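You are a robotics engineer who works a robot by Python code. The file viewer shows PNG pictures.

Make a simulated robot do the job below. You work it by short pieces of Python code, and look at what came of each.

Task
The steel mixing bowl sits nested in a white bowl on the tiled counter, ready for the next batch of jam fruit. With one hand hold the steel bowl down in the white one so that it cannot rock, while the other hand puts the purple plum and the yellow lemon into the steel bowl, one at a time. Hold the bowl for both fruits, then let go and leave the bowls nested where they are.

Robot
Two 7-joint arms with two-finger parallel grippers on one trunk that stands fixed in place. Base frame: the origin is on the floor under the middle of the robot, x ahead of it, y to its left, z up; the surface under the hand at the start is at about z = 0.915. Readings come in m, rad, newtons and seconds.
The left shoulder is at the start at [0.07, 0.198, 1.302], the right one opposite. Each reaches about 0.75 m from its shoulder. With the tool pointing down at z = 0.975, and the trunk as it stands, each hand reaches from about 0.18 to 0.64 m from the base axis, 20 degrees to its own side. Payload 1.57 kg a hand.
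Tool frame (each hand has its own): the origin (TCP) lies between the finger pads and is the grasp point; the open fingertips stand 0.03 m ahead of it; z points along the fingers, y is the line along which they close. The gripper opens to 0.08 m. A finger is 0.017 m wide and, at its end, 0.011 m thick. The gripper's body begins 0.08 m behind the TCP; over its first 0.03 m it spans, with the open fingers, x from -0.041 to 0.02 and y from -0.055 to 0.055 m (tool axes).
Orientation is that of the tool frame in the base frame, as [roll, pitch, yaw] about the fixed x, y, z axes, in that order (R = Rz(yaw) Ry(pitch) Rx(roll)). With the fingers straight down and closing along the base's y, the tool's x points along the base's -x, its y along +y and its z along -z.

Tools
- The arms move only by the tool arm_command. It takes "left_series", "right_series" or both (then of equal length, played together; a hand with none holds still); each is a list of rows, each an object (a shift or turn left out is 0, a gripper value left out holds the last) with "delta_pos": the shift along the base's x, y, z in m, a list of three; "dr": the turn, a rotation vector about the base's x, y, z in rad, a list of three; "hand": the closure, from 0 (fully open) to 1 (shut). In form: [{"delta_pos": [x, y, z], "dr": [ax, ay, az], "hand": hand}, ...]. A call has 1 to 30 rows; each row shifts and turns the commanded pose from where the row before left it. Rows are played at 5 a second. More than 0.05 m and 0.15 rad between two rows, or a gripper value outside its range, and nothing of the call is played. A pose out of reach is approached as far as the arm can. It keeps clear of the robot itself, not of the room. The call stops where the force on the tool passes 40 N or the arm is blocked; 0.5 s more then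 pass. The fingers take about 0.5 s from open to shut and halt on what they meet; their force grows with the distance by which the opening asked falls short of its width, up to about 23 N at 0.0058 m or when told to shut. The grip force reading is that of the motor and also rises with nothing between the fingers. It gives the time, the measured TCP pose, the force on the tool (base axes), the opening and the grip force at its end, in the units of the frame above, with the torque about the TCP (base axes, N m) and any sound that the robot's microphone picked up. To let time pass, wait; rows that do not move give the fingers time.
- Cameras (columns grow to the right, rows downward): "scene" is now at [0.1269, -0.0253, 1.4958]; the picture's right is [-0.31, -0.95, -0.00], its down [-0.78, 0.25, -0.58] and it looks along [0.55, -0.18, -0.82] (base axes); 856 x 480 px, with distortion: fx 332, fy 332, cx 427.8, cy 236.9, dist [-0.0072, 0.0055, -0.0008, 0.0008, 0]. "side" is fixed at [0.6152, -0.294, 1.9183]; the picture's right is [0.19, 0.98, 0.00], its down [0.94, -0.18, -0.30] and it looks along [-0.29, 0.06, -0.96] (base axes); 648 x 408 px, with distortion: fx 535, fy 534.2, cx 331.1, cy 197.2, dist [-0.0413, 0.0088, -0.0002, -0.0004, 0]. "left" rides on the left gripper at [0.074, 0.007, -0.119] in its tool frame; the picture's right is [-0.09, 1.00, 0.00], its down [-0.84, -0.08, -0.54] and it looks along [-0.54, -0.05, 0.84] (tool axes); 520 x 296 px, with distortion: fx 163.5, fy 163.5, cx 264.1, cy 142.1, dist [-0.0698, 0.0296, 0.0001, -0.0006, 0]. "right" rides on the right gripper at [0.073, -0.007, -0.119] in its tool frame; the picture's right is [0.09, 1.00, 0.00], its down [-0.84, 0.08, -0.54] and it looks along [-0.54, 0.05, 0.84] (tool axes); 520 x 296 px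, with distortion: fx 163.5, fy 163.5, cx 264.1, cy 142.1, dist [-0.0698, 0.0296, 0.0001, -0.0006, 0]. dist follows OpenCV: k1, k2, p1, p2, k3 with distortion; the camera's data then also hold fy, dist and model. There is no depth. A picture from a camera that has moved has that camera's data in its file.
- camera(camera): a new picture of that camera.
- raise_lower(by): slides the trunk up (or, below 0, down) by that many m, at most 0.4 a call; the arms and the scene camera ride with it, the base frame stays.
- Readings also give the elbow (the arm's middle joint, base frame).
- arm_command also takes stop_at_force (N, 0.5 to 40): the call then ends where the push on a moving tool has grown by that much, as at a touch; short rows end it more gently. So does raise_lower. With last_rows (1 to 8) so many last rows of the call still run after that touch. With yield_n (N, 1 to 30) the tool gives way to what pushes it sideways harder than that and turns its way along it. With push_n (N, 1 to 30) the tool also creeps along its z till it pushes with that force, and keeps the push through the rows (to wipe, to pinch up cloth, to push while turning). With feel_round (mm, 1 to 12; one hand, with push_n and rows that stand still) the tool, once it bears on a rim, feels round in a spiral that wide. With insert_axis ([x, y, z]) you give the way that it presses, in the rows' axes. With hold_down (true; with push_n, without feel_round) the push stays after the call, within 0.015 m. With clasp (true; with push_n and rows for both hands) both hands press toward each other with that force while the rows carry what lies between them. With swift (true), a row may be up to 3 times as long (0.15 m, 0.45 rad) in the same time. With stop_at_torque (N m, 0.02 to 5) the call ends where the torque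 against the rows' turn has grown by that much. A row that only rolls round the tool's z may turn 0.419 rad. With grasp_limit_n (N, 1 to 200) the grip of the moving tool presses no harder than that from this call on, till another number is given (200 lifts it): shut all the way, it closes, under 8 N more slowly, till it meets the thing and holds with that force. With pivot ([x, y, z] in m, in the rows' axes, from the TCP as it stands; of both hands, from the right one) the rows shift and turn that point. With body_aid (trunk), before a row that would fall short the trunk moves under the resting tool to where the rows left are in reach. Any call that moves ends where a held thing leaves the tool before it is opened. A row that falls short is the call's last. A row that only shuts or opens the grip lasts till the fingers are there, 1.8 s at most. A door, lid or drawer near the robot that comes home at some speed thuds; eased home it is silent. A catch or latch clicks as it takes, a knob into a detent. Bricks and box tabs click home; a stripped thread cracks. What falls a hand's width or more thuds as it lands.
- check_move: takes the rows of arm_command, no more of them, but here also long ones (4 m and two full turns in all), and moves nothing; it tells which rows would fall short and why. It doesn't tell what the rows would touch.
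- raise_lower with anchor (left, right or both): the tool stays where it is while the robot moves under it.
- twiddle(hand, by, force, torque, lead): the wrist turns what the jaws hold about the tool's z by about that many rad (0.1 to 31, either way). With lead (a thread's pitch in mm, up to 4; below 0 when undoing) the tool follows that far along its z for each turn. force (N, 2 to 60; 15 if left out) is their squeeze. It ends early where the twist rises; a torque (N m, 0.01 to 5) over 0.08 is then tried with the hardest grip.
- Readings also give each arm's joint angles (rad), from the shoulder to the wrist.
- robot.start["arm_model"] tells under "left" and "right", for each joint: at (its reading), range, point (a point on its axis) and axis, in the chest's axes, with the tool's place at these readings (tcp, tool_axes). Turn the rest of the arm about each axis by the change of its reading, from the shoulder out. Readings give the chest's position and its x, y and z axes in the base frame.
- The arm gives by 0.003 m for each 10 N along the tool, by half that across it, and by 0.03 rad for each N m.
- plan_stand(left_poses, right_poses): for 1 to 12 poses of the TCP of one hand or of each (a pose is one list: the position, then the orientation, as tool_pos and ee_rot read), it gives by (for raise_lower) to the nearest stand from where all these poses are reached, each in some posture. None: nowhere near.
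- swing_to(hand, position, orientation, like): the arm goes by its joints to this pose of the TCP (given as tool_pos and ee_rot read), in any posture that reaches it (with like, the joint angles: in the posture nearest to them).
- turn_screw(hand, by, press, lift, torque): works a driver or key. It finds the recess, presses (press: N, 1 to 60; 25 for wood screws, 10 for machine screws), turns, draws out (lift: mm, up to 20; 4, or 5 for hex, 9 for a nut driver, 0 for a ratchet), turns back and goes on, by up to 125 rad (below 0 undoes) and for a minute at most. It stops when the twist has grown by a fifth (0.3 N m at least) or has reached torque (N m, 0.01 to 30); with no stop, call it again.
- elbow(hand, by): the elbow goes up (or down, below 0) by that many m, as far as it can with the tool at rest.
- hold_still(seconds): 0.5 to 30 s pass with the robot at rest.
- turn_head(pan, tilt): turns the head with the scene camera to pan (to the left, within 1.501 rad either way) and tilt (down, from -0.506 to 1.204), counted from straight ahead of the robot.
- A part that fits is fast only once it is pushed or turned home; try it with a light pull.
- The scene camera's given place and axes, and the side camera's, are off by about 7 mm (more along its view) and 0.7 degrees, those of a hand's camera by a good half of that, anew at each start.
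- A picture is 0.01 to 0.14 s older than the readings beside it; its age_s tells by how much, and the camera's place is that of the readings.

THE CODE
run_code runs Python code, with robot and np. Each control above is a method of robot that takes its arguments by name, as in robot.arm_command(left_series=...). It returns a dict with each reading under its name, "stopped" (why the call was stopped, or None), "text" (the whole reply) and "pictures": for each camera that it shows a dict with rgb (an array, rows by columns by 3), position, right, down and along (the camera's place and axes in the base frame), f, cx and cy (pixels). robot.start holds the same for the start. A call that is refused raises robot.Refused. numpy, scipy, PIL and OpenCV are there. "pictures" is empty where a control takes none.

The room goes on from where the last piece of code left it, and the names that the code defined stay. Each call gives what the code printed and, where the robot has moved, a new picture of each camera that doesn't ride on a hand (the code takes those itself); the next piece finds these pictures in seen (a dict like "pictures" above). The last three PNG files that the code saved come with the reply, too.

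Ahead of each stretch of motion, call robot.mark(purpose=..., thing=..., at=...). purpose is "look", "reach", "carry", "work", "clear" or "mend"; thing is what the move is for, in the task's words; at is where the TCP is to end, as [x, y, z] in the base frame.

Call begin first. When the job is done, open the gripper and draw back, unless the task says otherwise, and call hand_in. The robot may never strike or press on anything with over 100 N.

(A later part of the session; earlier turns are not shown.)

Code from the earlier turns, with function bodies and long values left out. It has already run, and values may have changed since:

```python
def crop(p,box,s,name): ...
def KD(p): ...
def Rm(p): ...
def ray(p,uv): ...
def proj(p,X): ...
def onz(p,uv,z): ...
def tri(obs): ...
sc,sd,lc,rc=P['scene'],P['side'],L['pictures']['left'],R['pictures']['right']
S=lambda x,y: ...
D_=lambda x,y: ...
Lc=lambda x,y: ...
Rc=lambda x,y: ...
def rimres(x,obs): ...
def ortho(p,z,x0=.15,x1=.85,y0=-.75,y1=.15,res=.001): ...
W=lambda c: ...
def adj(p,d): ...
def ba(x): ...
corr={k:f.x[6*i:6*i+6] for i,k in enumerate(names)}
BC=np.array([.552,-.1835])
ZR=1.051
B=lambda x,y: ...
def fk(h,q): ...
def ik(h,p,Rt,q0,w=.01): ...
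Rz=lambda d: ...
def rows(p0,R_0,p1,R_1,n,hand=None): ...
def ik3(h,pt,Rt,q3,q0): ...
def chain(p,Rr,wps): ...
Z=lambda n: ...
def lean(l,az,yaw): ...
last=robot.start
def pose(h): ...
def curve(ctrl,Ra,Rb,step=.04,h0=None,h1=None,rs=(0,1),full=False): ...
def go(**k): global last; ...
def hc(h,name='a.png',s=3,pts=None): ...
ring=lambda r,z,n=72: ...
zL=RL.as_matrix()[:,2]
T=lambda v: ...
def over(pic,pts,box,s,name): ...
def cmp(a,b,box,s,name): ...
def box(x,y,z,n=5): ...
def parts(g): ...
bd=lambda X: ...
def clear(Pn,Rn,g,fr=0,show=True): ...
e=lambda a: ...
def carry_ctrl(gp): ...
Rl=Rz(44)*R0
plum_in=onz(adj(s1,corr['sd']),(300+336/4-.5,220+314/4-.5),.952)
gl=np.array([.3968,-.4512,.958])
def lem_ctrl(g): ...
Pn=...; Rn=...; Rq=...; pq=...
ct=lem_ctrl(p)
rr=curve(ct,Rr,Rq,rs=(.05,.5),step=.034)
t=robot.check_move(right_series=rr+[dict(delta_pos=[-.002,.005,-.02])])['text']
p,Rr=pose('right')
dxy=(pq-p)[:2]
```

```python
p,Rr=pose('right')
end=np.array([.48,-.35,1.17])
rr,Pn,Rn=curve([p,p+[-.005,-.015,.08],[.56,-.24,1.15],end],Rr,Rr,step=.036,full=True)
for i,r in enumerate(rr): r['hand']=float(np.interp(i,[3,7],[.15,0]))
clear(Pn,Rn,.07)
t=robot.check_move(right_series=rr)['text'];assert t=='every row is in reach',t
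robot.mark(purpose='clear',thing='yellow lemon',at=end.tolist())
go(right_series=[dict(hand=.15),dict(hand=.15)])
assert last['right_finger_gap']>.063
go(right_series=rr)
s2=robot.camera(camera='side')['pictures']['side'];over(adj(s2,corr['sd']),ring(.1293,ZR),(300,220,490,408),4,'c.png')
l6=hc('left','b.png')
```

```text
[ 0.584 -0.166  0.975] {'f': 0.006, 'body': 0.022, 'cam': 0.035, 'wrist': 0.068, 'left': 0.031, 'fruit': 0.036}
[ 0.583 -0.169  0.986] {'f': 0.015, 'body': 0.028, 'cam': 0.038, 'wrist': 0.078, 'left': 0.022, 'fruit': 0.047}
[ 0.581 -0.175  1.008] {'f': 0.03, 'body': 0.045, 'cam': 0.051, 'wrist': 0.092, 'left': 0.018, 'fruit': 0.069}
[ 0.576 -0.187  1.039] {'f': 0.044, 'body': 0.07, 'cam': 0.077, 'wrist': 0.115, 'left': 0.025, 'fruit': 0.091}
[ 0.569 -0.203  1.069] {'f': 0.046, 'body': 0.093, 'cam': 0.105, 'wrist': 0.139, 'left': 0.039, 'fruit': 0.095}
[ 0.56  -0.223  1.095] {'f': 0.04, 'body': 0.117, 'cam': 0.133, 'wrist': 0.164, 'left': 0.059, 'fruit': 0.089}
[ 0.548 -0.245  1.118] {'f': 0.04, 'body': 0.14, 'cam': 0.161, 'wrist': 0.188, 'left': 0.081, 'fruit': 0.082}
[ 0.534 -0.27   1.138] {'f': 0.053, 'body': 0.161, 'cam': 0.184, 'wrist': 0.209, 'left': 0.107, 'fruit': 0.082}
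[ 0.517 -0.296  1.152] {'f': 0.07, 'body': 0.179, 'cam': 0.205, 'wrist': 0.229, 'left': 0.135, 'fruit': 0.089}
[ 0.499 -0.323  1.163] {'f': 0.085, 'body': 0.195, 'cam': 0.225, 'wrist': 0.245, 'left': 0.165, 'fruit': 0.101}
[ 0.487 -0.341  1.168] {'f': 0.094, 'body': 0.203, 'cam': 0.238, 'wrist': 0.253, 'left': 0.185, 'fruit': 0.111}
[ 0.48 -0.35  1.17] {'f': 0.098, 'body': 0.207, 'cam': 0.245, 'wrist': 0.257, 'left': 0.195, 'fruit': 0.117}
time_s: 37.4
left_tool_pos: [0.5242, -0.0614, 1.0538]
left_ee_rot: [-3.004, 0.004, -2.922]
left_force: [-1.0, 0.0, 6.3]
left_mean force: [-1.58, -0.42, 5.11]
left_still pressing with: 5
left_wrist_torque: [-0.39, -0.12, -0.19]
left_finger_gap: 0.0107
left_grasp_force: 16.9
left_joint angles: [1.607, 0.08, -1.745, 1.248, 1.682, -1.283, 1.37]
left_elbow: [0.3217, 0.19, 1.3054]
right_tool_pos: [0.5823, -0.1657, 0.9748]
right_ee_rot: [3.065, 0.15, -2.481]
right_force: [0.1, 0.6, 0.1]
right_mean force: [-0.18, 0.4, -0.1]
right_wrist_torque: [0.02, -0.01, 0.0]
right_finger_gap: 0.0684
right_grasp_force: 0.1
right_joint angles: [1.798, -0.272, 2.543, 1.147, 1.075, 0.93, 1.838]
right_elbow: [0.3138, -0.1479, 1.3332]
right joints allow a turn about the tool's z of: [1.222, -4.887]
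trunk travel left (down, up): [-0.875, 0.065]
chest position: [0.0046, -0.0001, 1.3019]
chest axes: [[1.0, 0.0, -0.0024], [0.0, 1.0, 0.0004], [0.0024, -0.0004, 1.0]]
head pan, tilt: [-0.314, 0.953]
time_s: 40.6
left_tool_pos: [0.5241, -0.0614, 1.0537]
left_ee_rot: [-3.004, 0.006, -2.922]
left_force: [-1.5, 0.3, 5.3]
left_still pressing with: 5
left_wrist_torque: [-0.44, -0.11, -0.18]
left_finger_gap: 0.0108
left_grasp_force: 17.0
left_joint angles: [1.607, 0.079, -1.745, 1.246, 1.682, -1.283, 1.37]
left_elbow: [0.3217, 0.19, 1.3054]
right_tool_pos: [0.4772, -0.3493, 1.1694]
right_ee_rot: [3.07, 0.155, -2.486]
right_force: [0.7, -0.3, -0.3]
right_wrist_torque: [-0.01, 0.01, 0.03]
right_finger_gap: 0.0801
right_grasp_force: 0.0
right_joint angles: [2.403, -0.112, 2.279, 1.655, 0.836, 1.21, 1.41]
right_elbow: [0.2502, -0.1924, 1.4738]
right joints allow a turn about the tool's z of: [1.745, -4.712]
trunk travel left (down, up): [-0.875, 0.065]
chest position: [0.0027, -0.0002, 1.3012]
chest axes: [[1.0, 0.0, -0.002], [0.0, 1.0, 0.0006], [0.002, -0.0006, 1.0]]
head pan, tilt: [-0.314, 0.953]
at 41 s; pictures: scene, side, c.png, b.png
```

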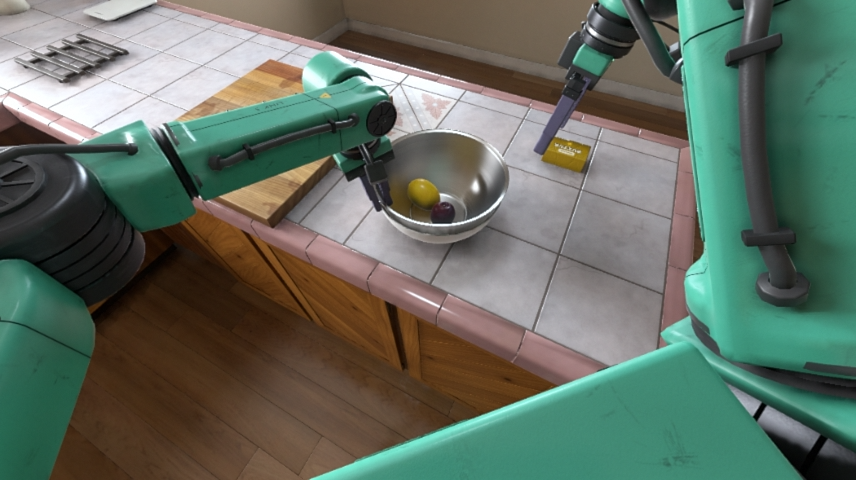

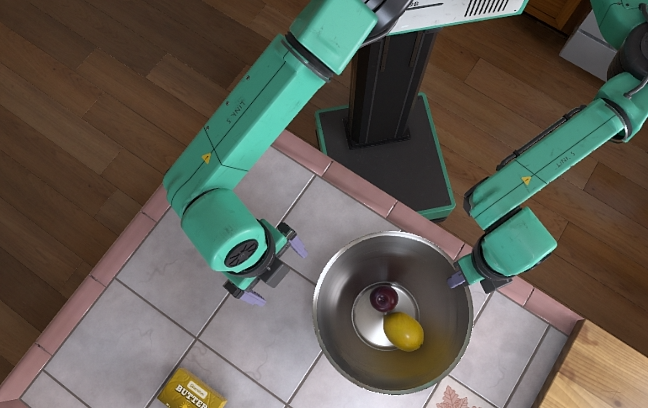

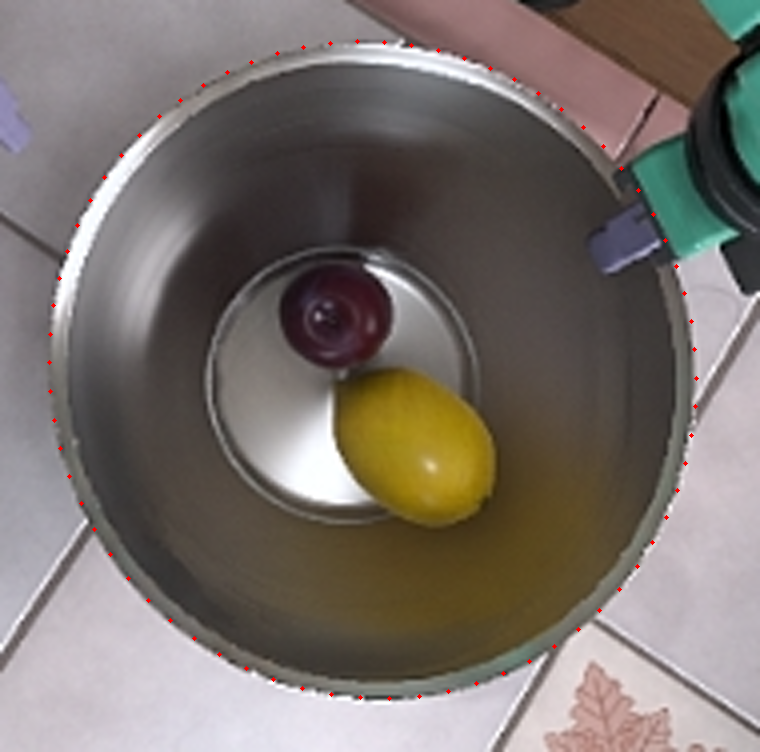

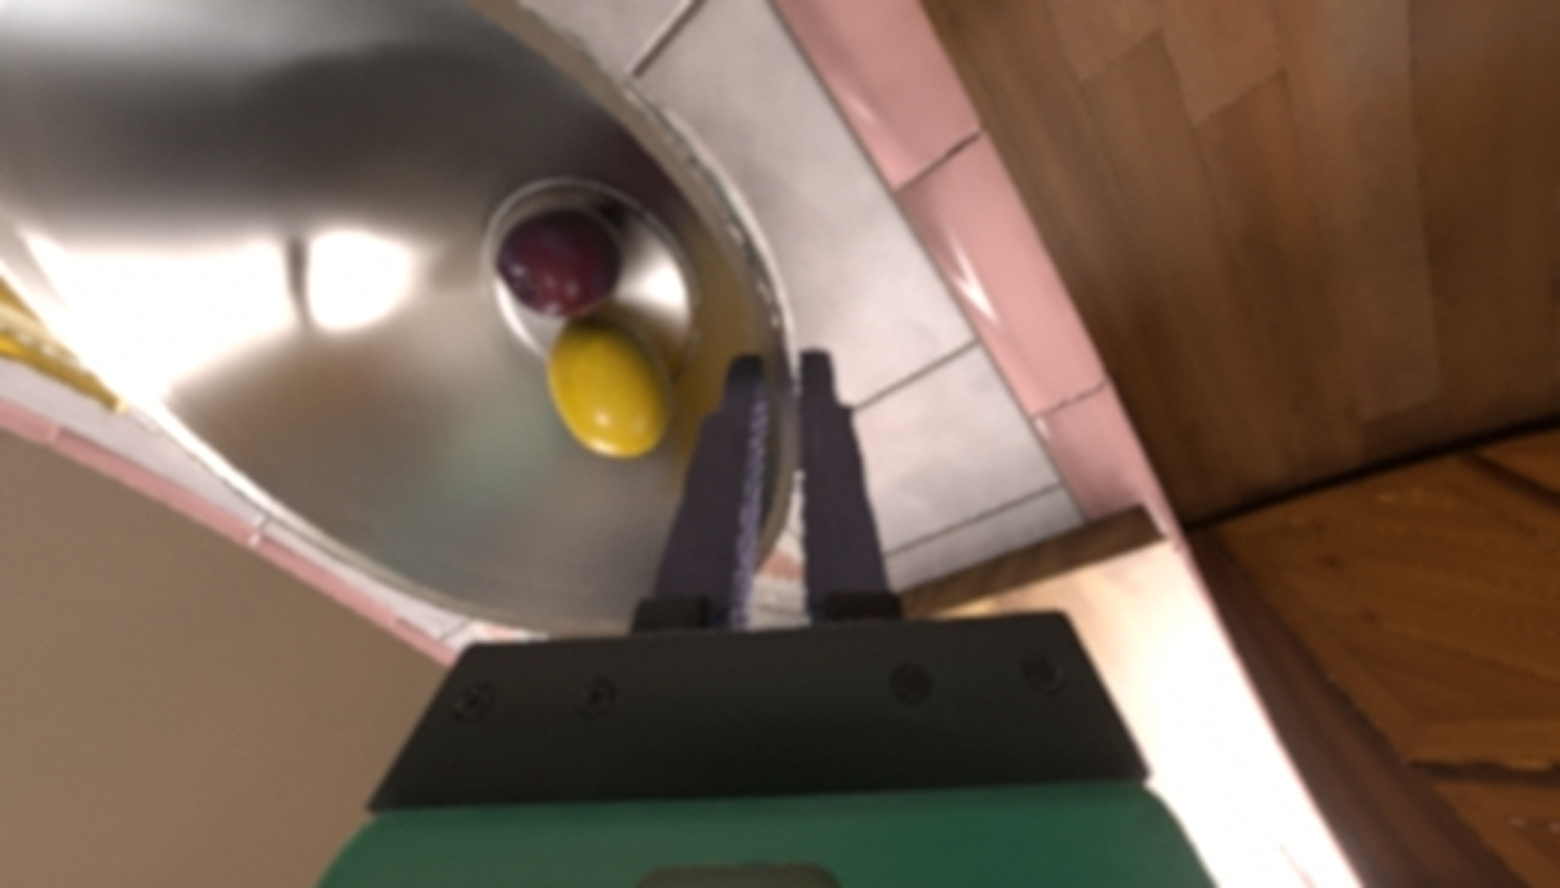

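```python
p,Rr=pose('left');end=np.array([.47,.01,1.18])
ll=curve([p,p-zL*.1,end],Rr,Rr,step=.035,h0=.4,h1=0)
t=robot.check_move(left_series=ll)['text'];assert t=='every row is in reach',t
robot.mark(purpose='clear',thing='steel bowl',at=end.tolist())
go(left_series=[dict(hand=.4),dict(hand=.4)])
assert last['left_finger_gap']>.035
go(left_series=ll)
s3=robot.camera(camera='side')['pictures']['side'];c3=robot.camera(camera='scene')['pictures']['scene']
cmp(sd,s3,(300,220,490,408),4,'b.png');cmp(sc,c3,(345,115,525,255),4,'c.png')
```

```text
time_s: 41.7
left_tool_pos: [0.5218, -0.0621, 1.0532]
left_ee_rot: [-3.017, 0.004, -2.914]
left_force: [-0.4, -0.1, -0.1]
left_mean force: [-0.58, -0.1, 1.71]
left_wrist_torque: [0.01, -0.04, 0.01]
left_finger_gap: 0.0471
left_grasp_force: 0.0
left_joint angles: [1.606, 0.068, -1.749, 1.234, 1.684, -1.293, 1.379]
left_elbow: [0.321, 0.187, 1.3035]
right_tool_pos: [0.4798, -0.3478, 1.1689]
right_ee_rot: [3.07, 0.155, -2.486]
right_force: [-0.1, 1.2, -0.3]
right_mean force: [0.02, 0.11, -0.39]
right_wrist_torque: [-0.01, 0.01, 0.01]
right_finger_gap: 0.0801
right_grasp_force: 0.1
right_joint angles: [2.405, -0.113, 2.279, 1.656, 0.836, 1.21, 1.41]
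right_elbow: [0.2502, -0.1924, 1.4738]
left joints allow a turn about the tool's z of: [4.363, -1.571]
trunk travel left (down, up): [-0.875, 0.065]
chest position: [0.004, -0.0008, 1.3012]
chest axes: [[1.0, 0.0, -0.0027], [0.0, 1.0, 0.0008], [0.0027, -0.0008, 1.0]]
head pan, tilt: [-0.314, 0.953]
time_s: 43.5
left_tool_pos: [0.4675, 0.0103, 1.1793]
left_ee_rot: [-3.017, 0.004, -2.915]
left_force: [0.7, 0.2, -0.8]
left_wrist_torque: [0.03, 0.0, 0.03]
left_finger_gap: 0.0787
left_grasp_force: 0.1
left_joint angles: [1.857, 0.464, -1.599, 1.745, 1.841, -1.497, 1.511]
left_elbow: [0.2947, 0.2845, 1.3663]
right_tool_pos: [0.4797, -0.348, 1.1692]
right_ee_rot: [3.069, 0.153, -2.485]
right_force: [-0.8, -0.2, 0.2]
right_wrist_torque: [0.03, 0.04, -0.02]
right_finger_gap: 0.0801
right_grasp_force: 0.1
right_joint angles: [2.403, -0.113, 2.279, 1.653, 0.836, 1.211, 1.412]
right_elbow: [0.2532, -0.1922, 1.4744]
left joints allow a turn about the tool's z of: [4.538, -1.571]
trunk travel left (down, up): [-0.875, 0.065]
chest position: [0.0042, -0.0004, 1.3007]
chest axes: [[1.0, 0.0, -0.0029], [0.0, 1.0, 0.0006], [0.0029, -0.0006, 1.0]]
head pan, tilt: [-0.314, 0.953]
at 43 s; pictures: scene, side, b.png, c.png
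```

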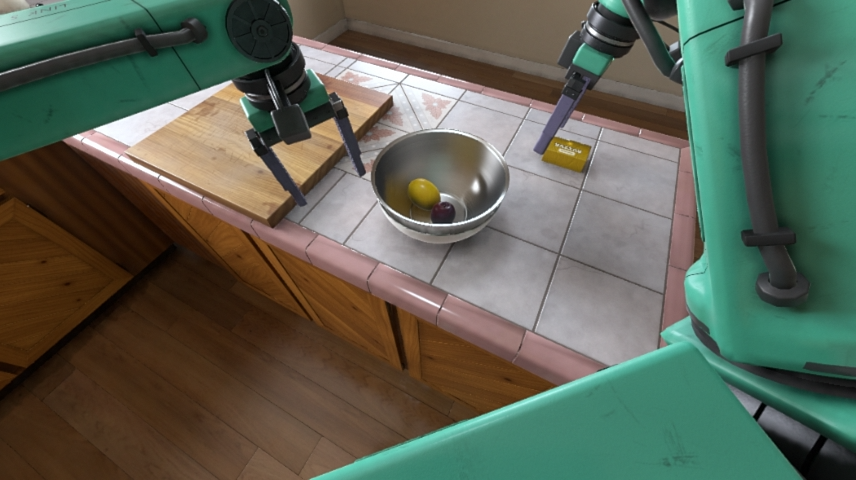

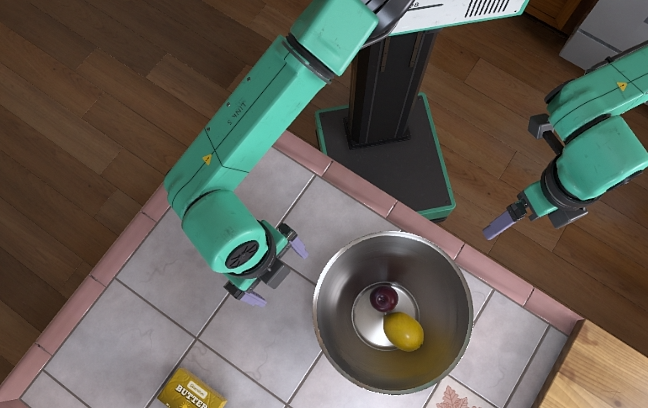

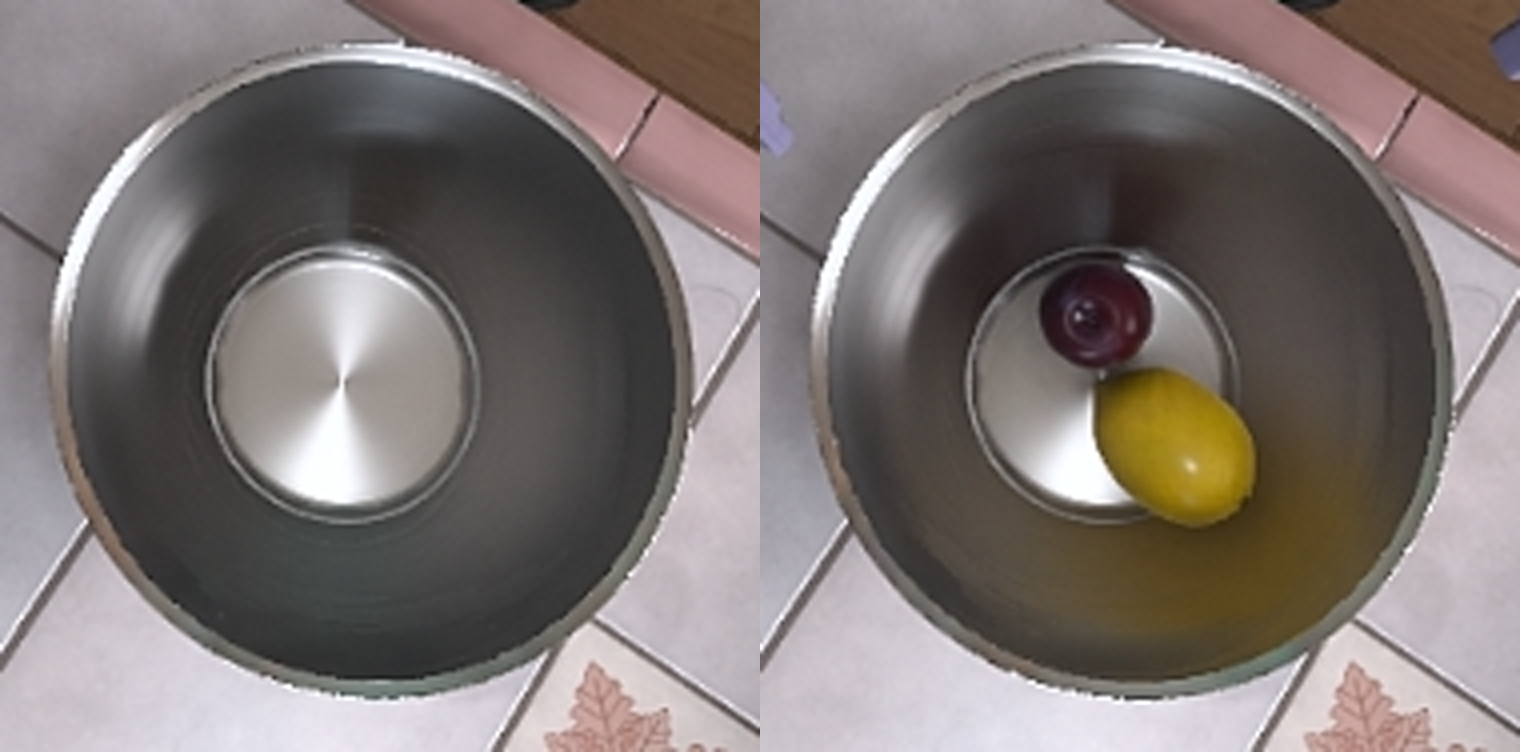

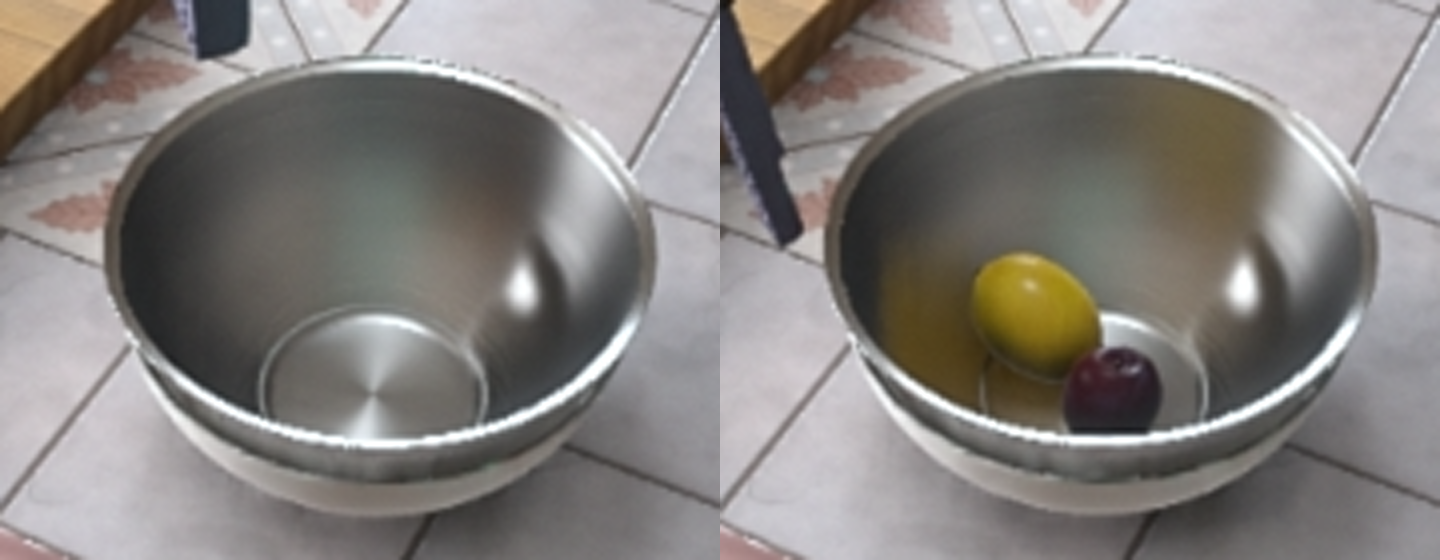

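Request:
hand_in()

```text
Handed in.
```

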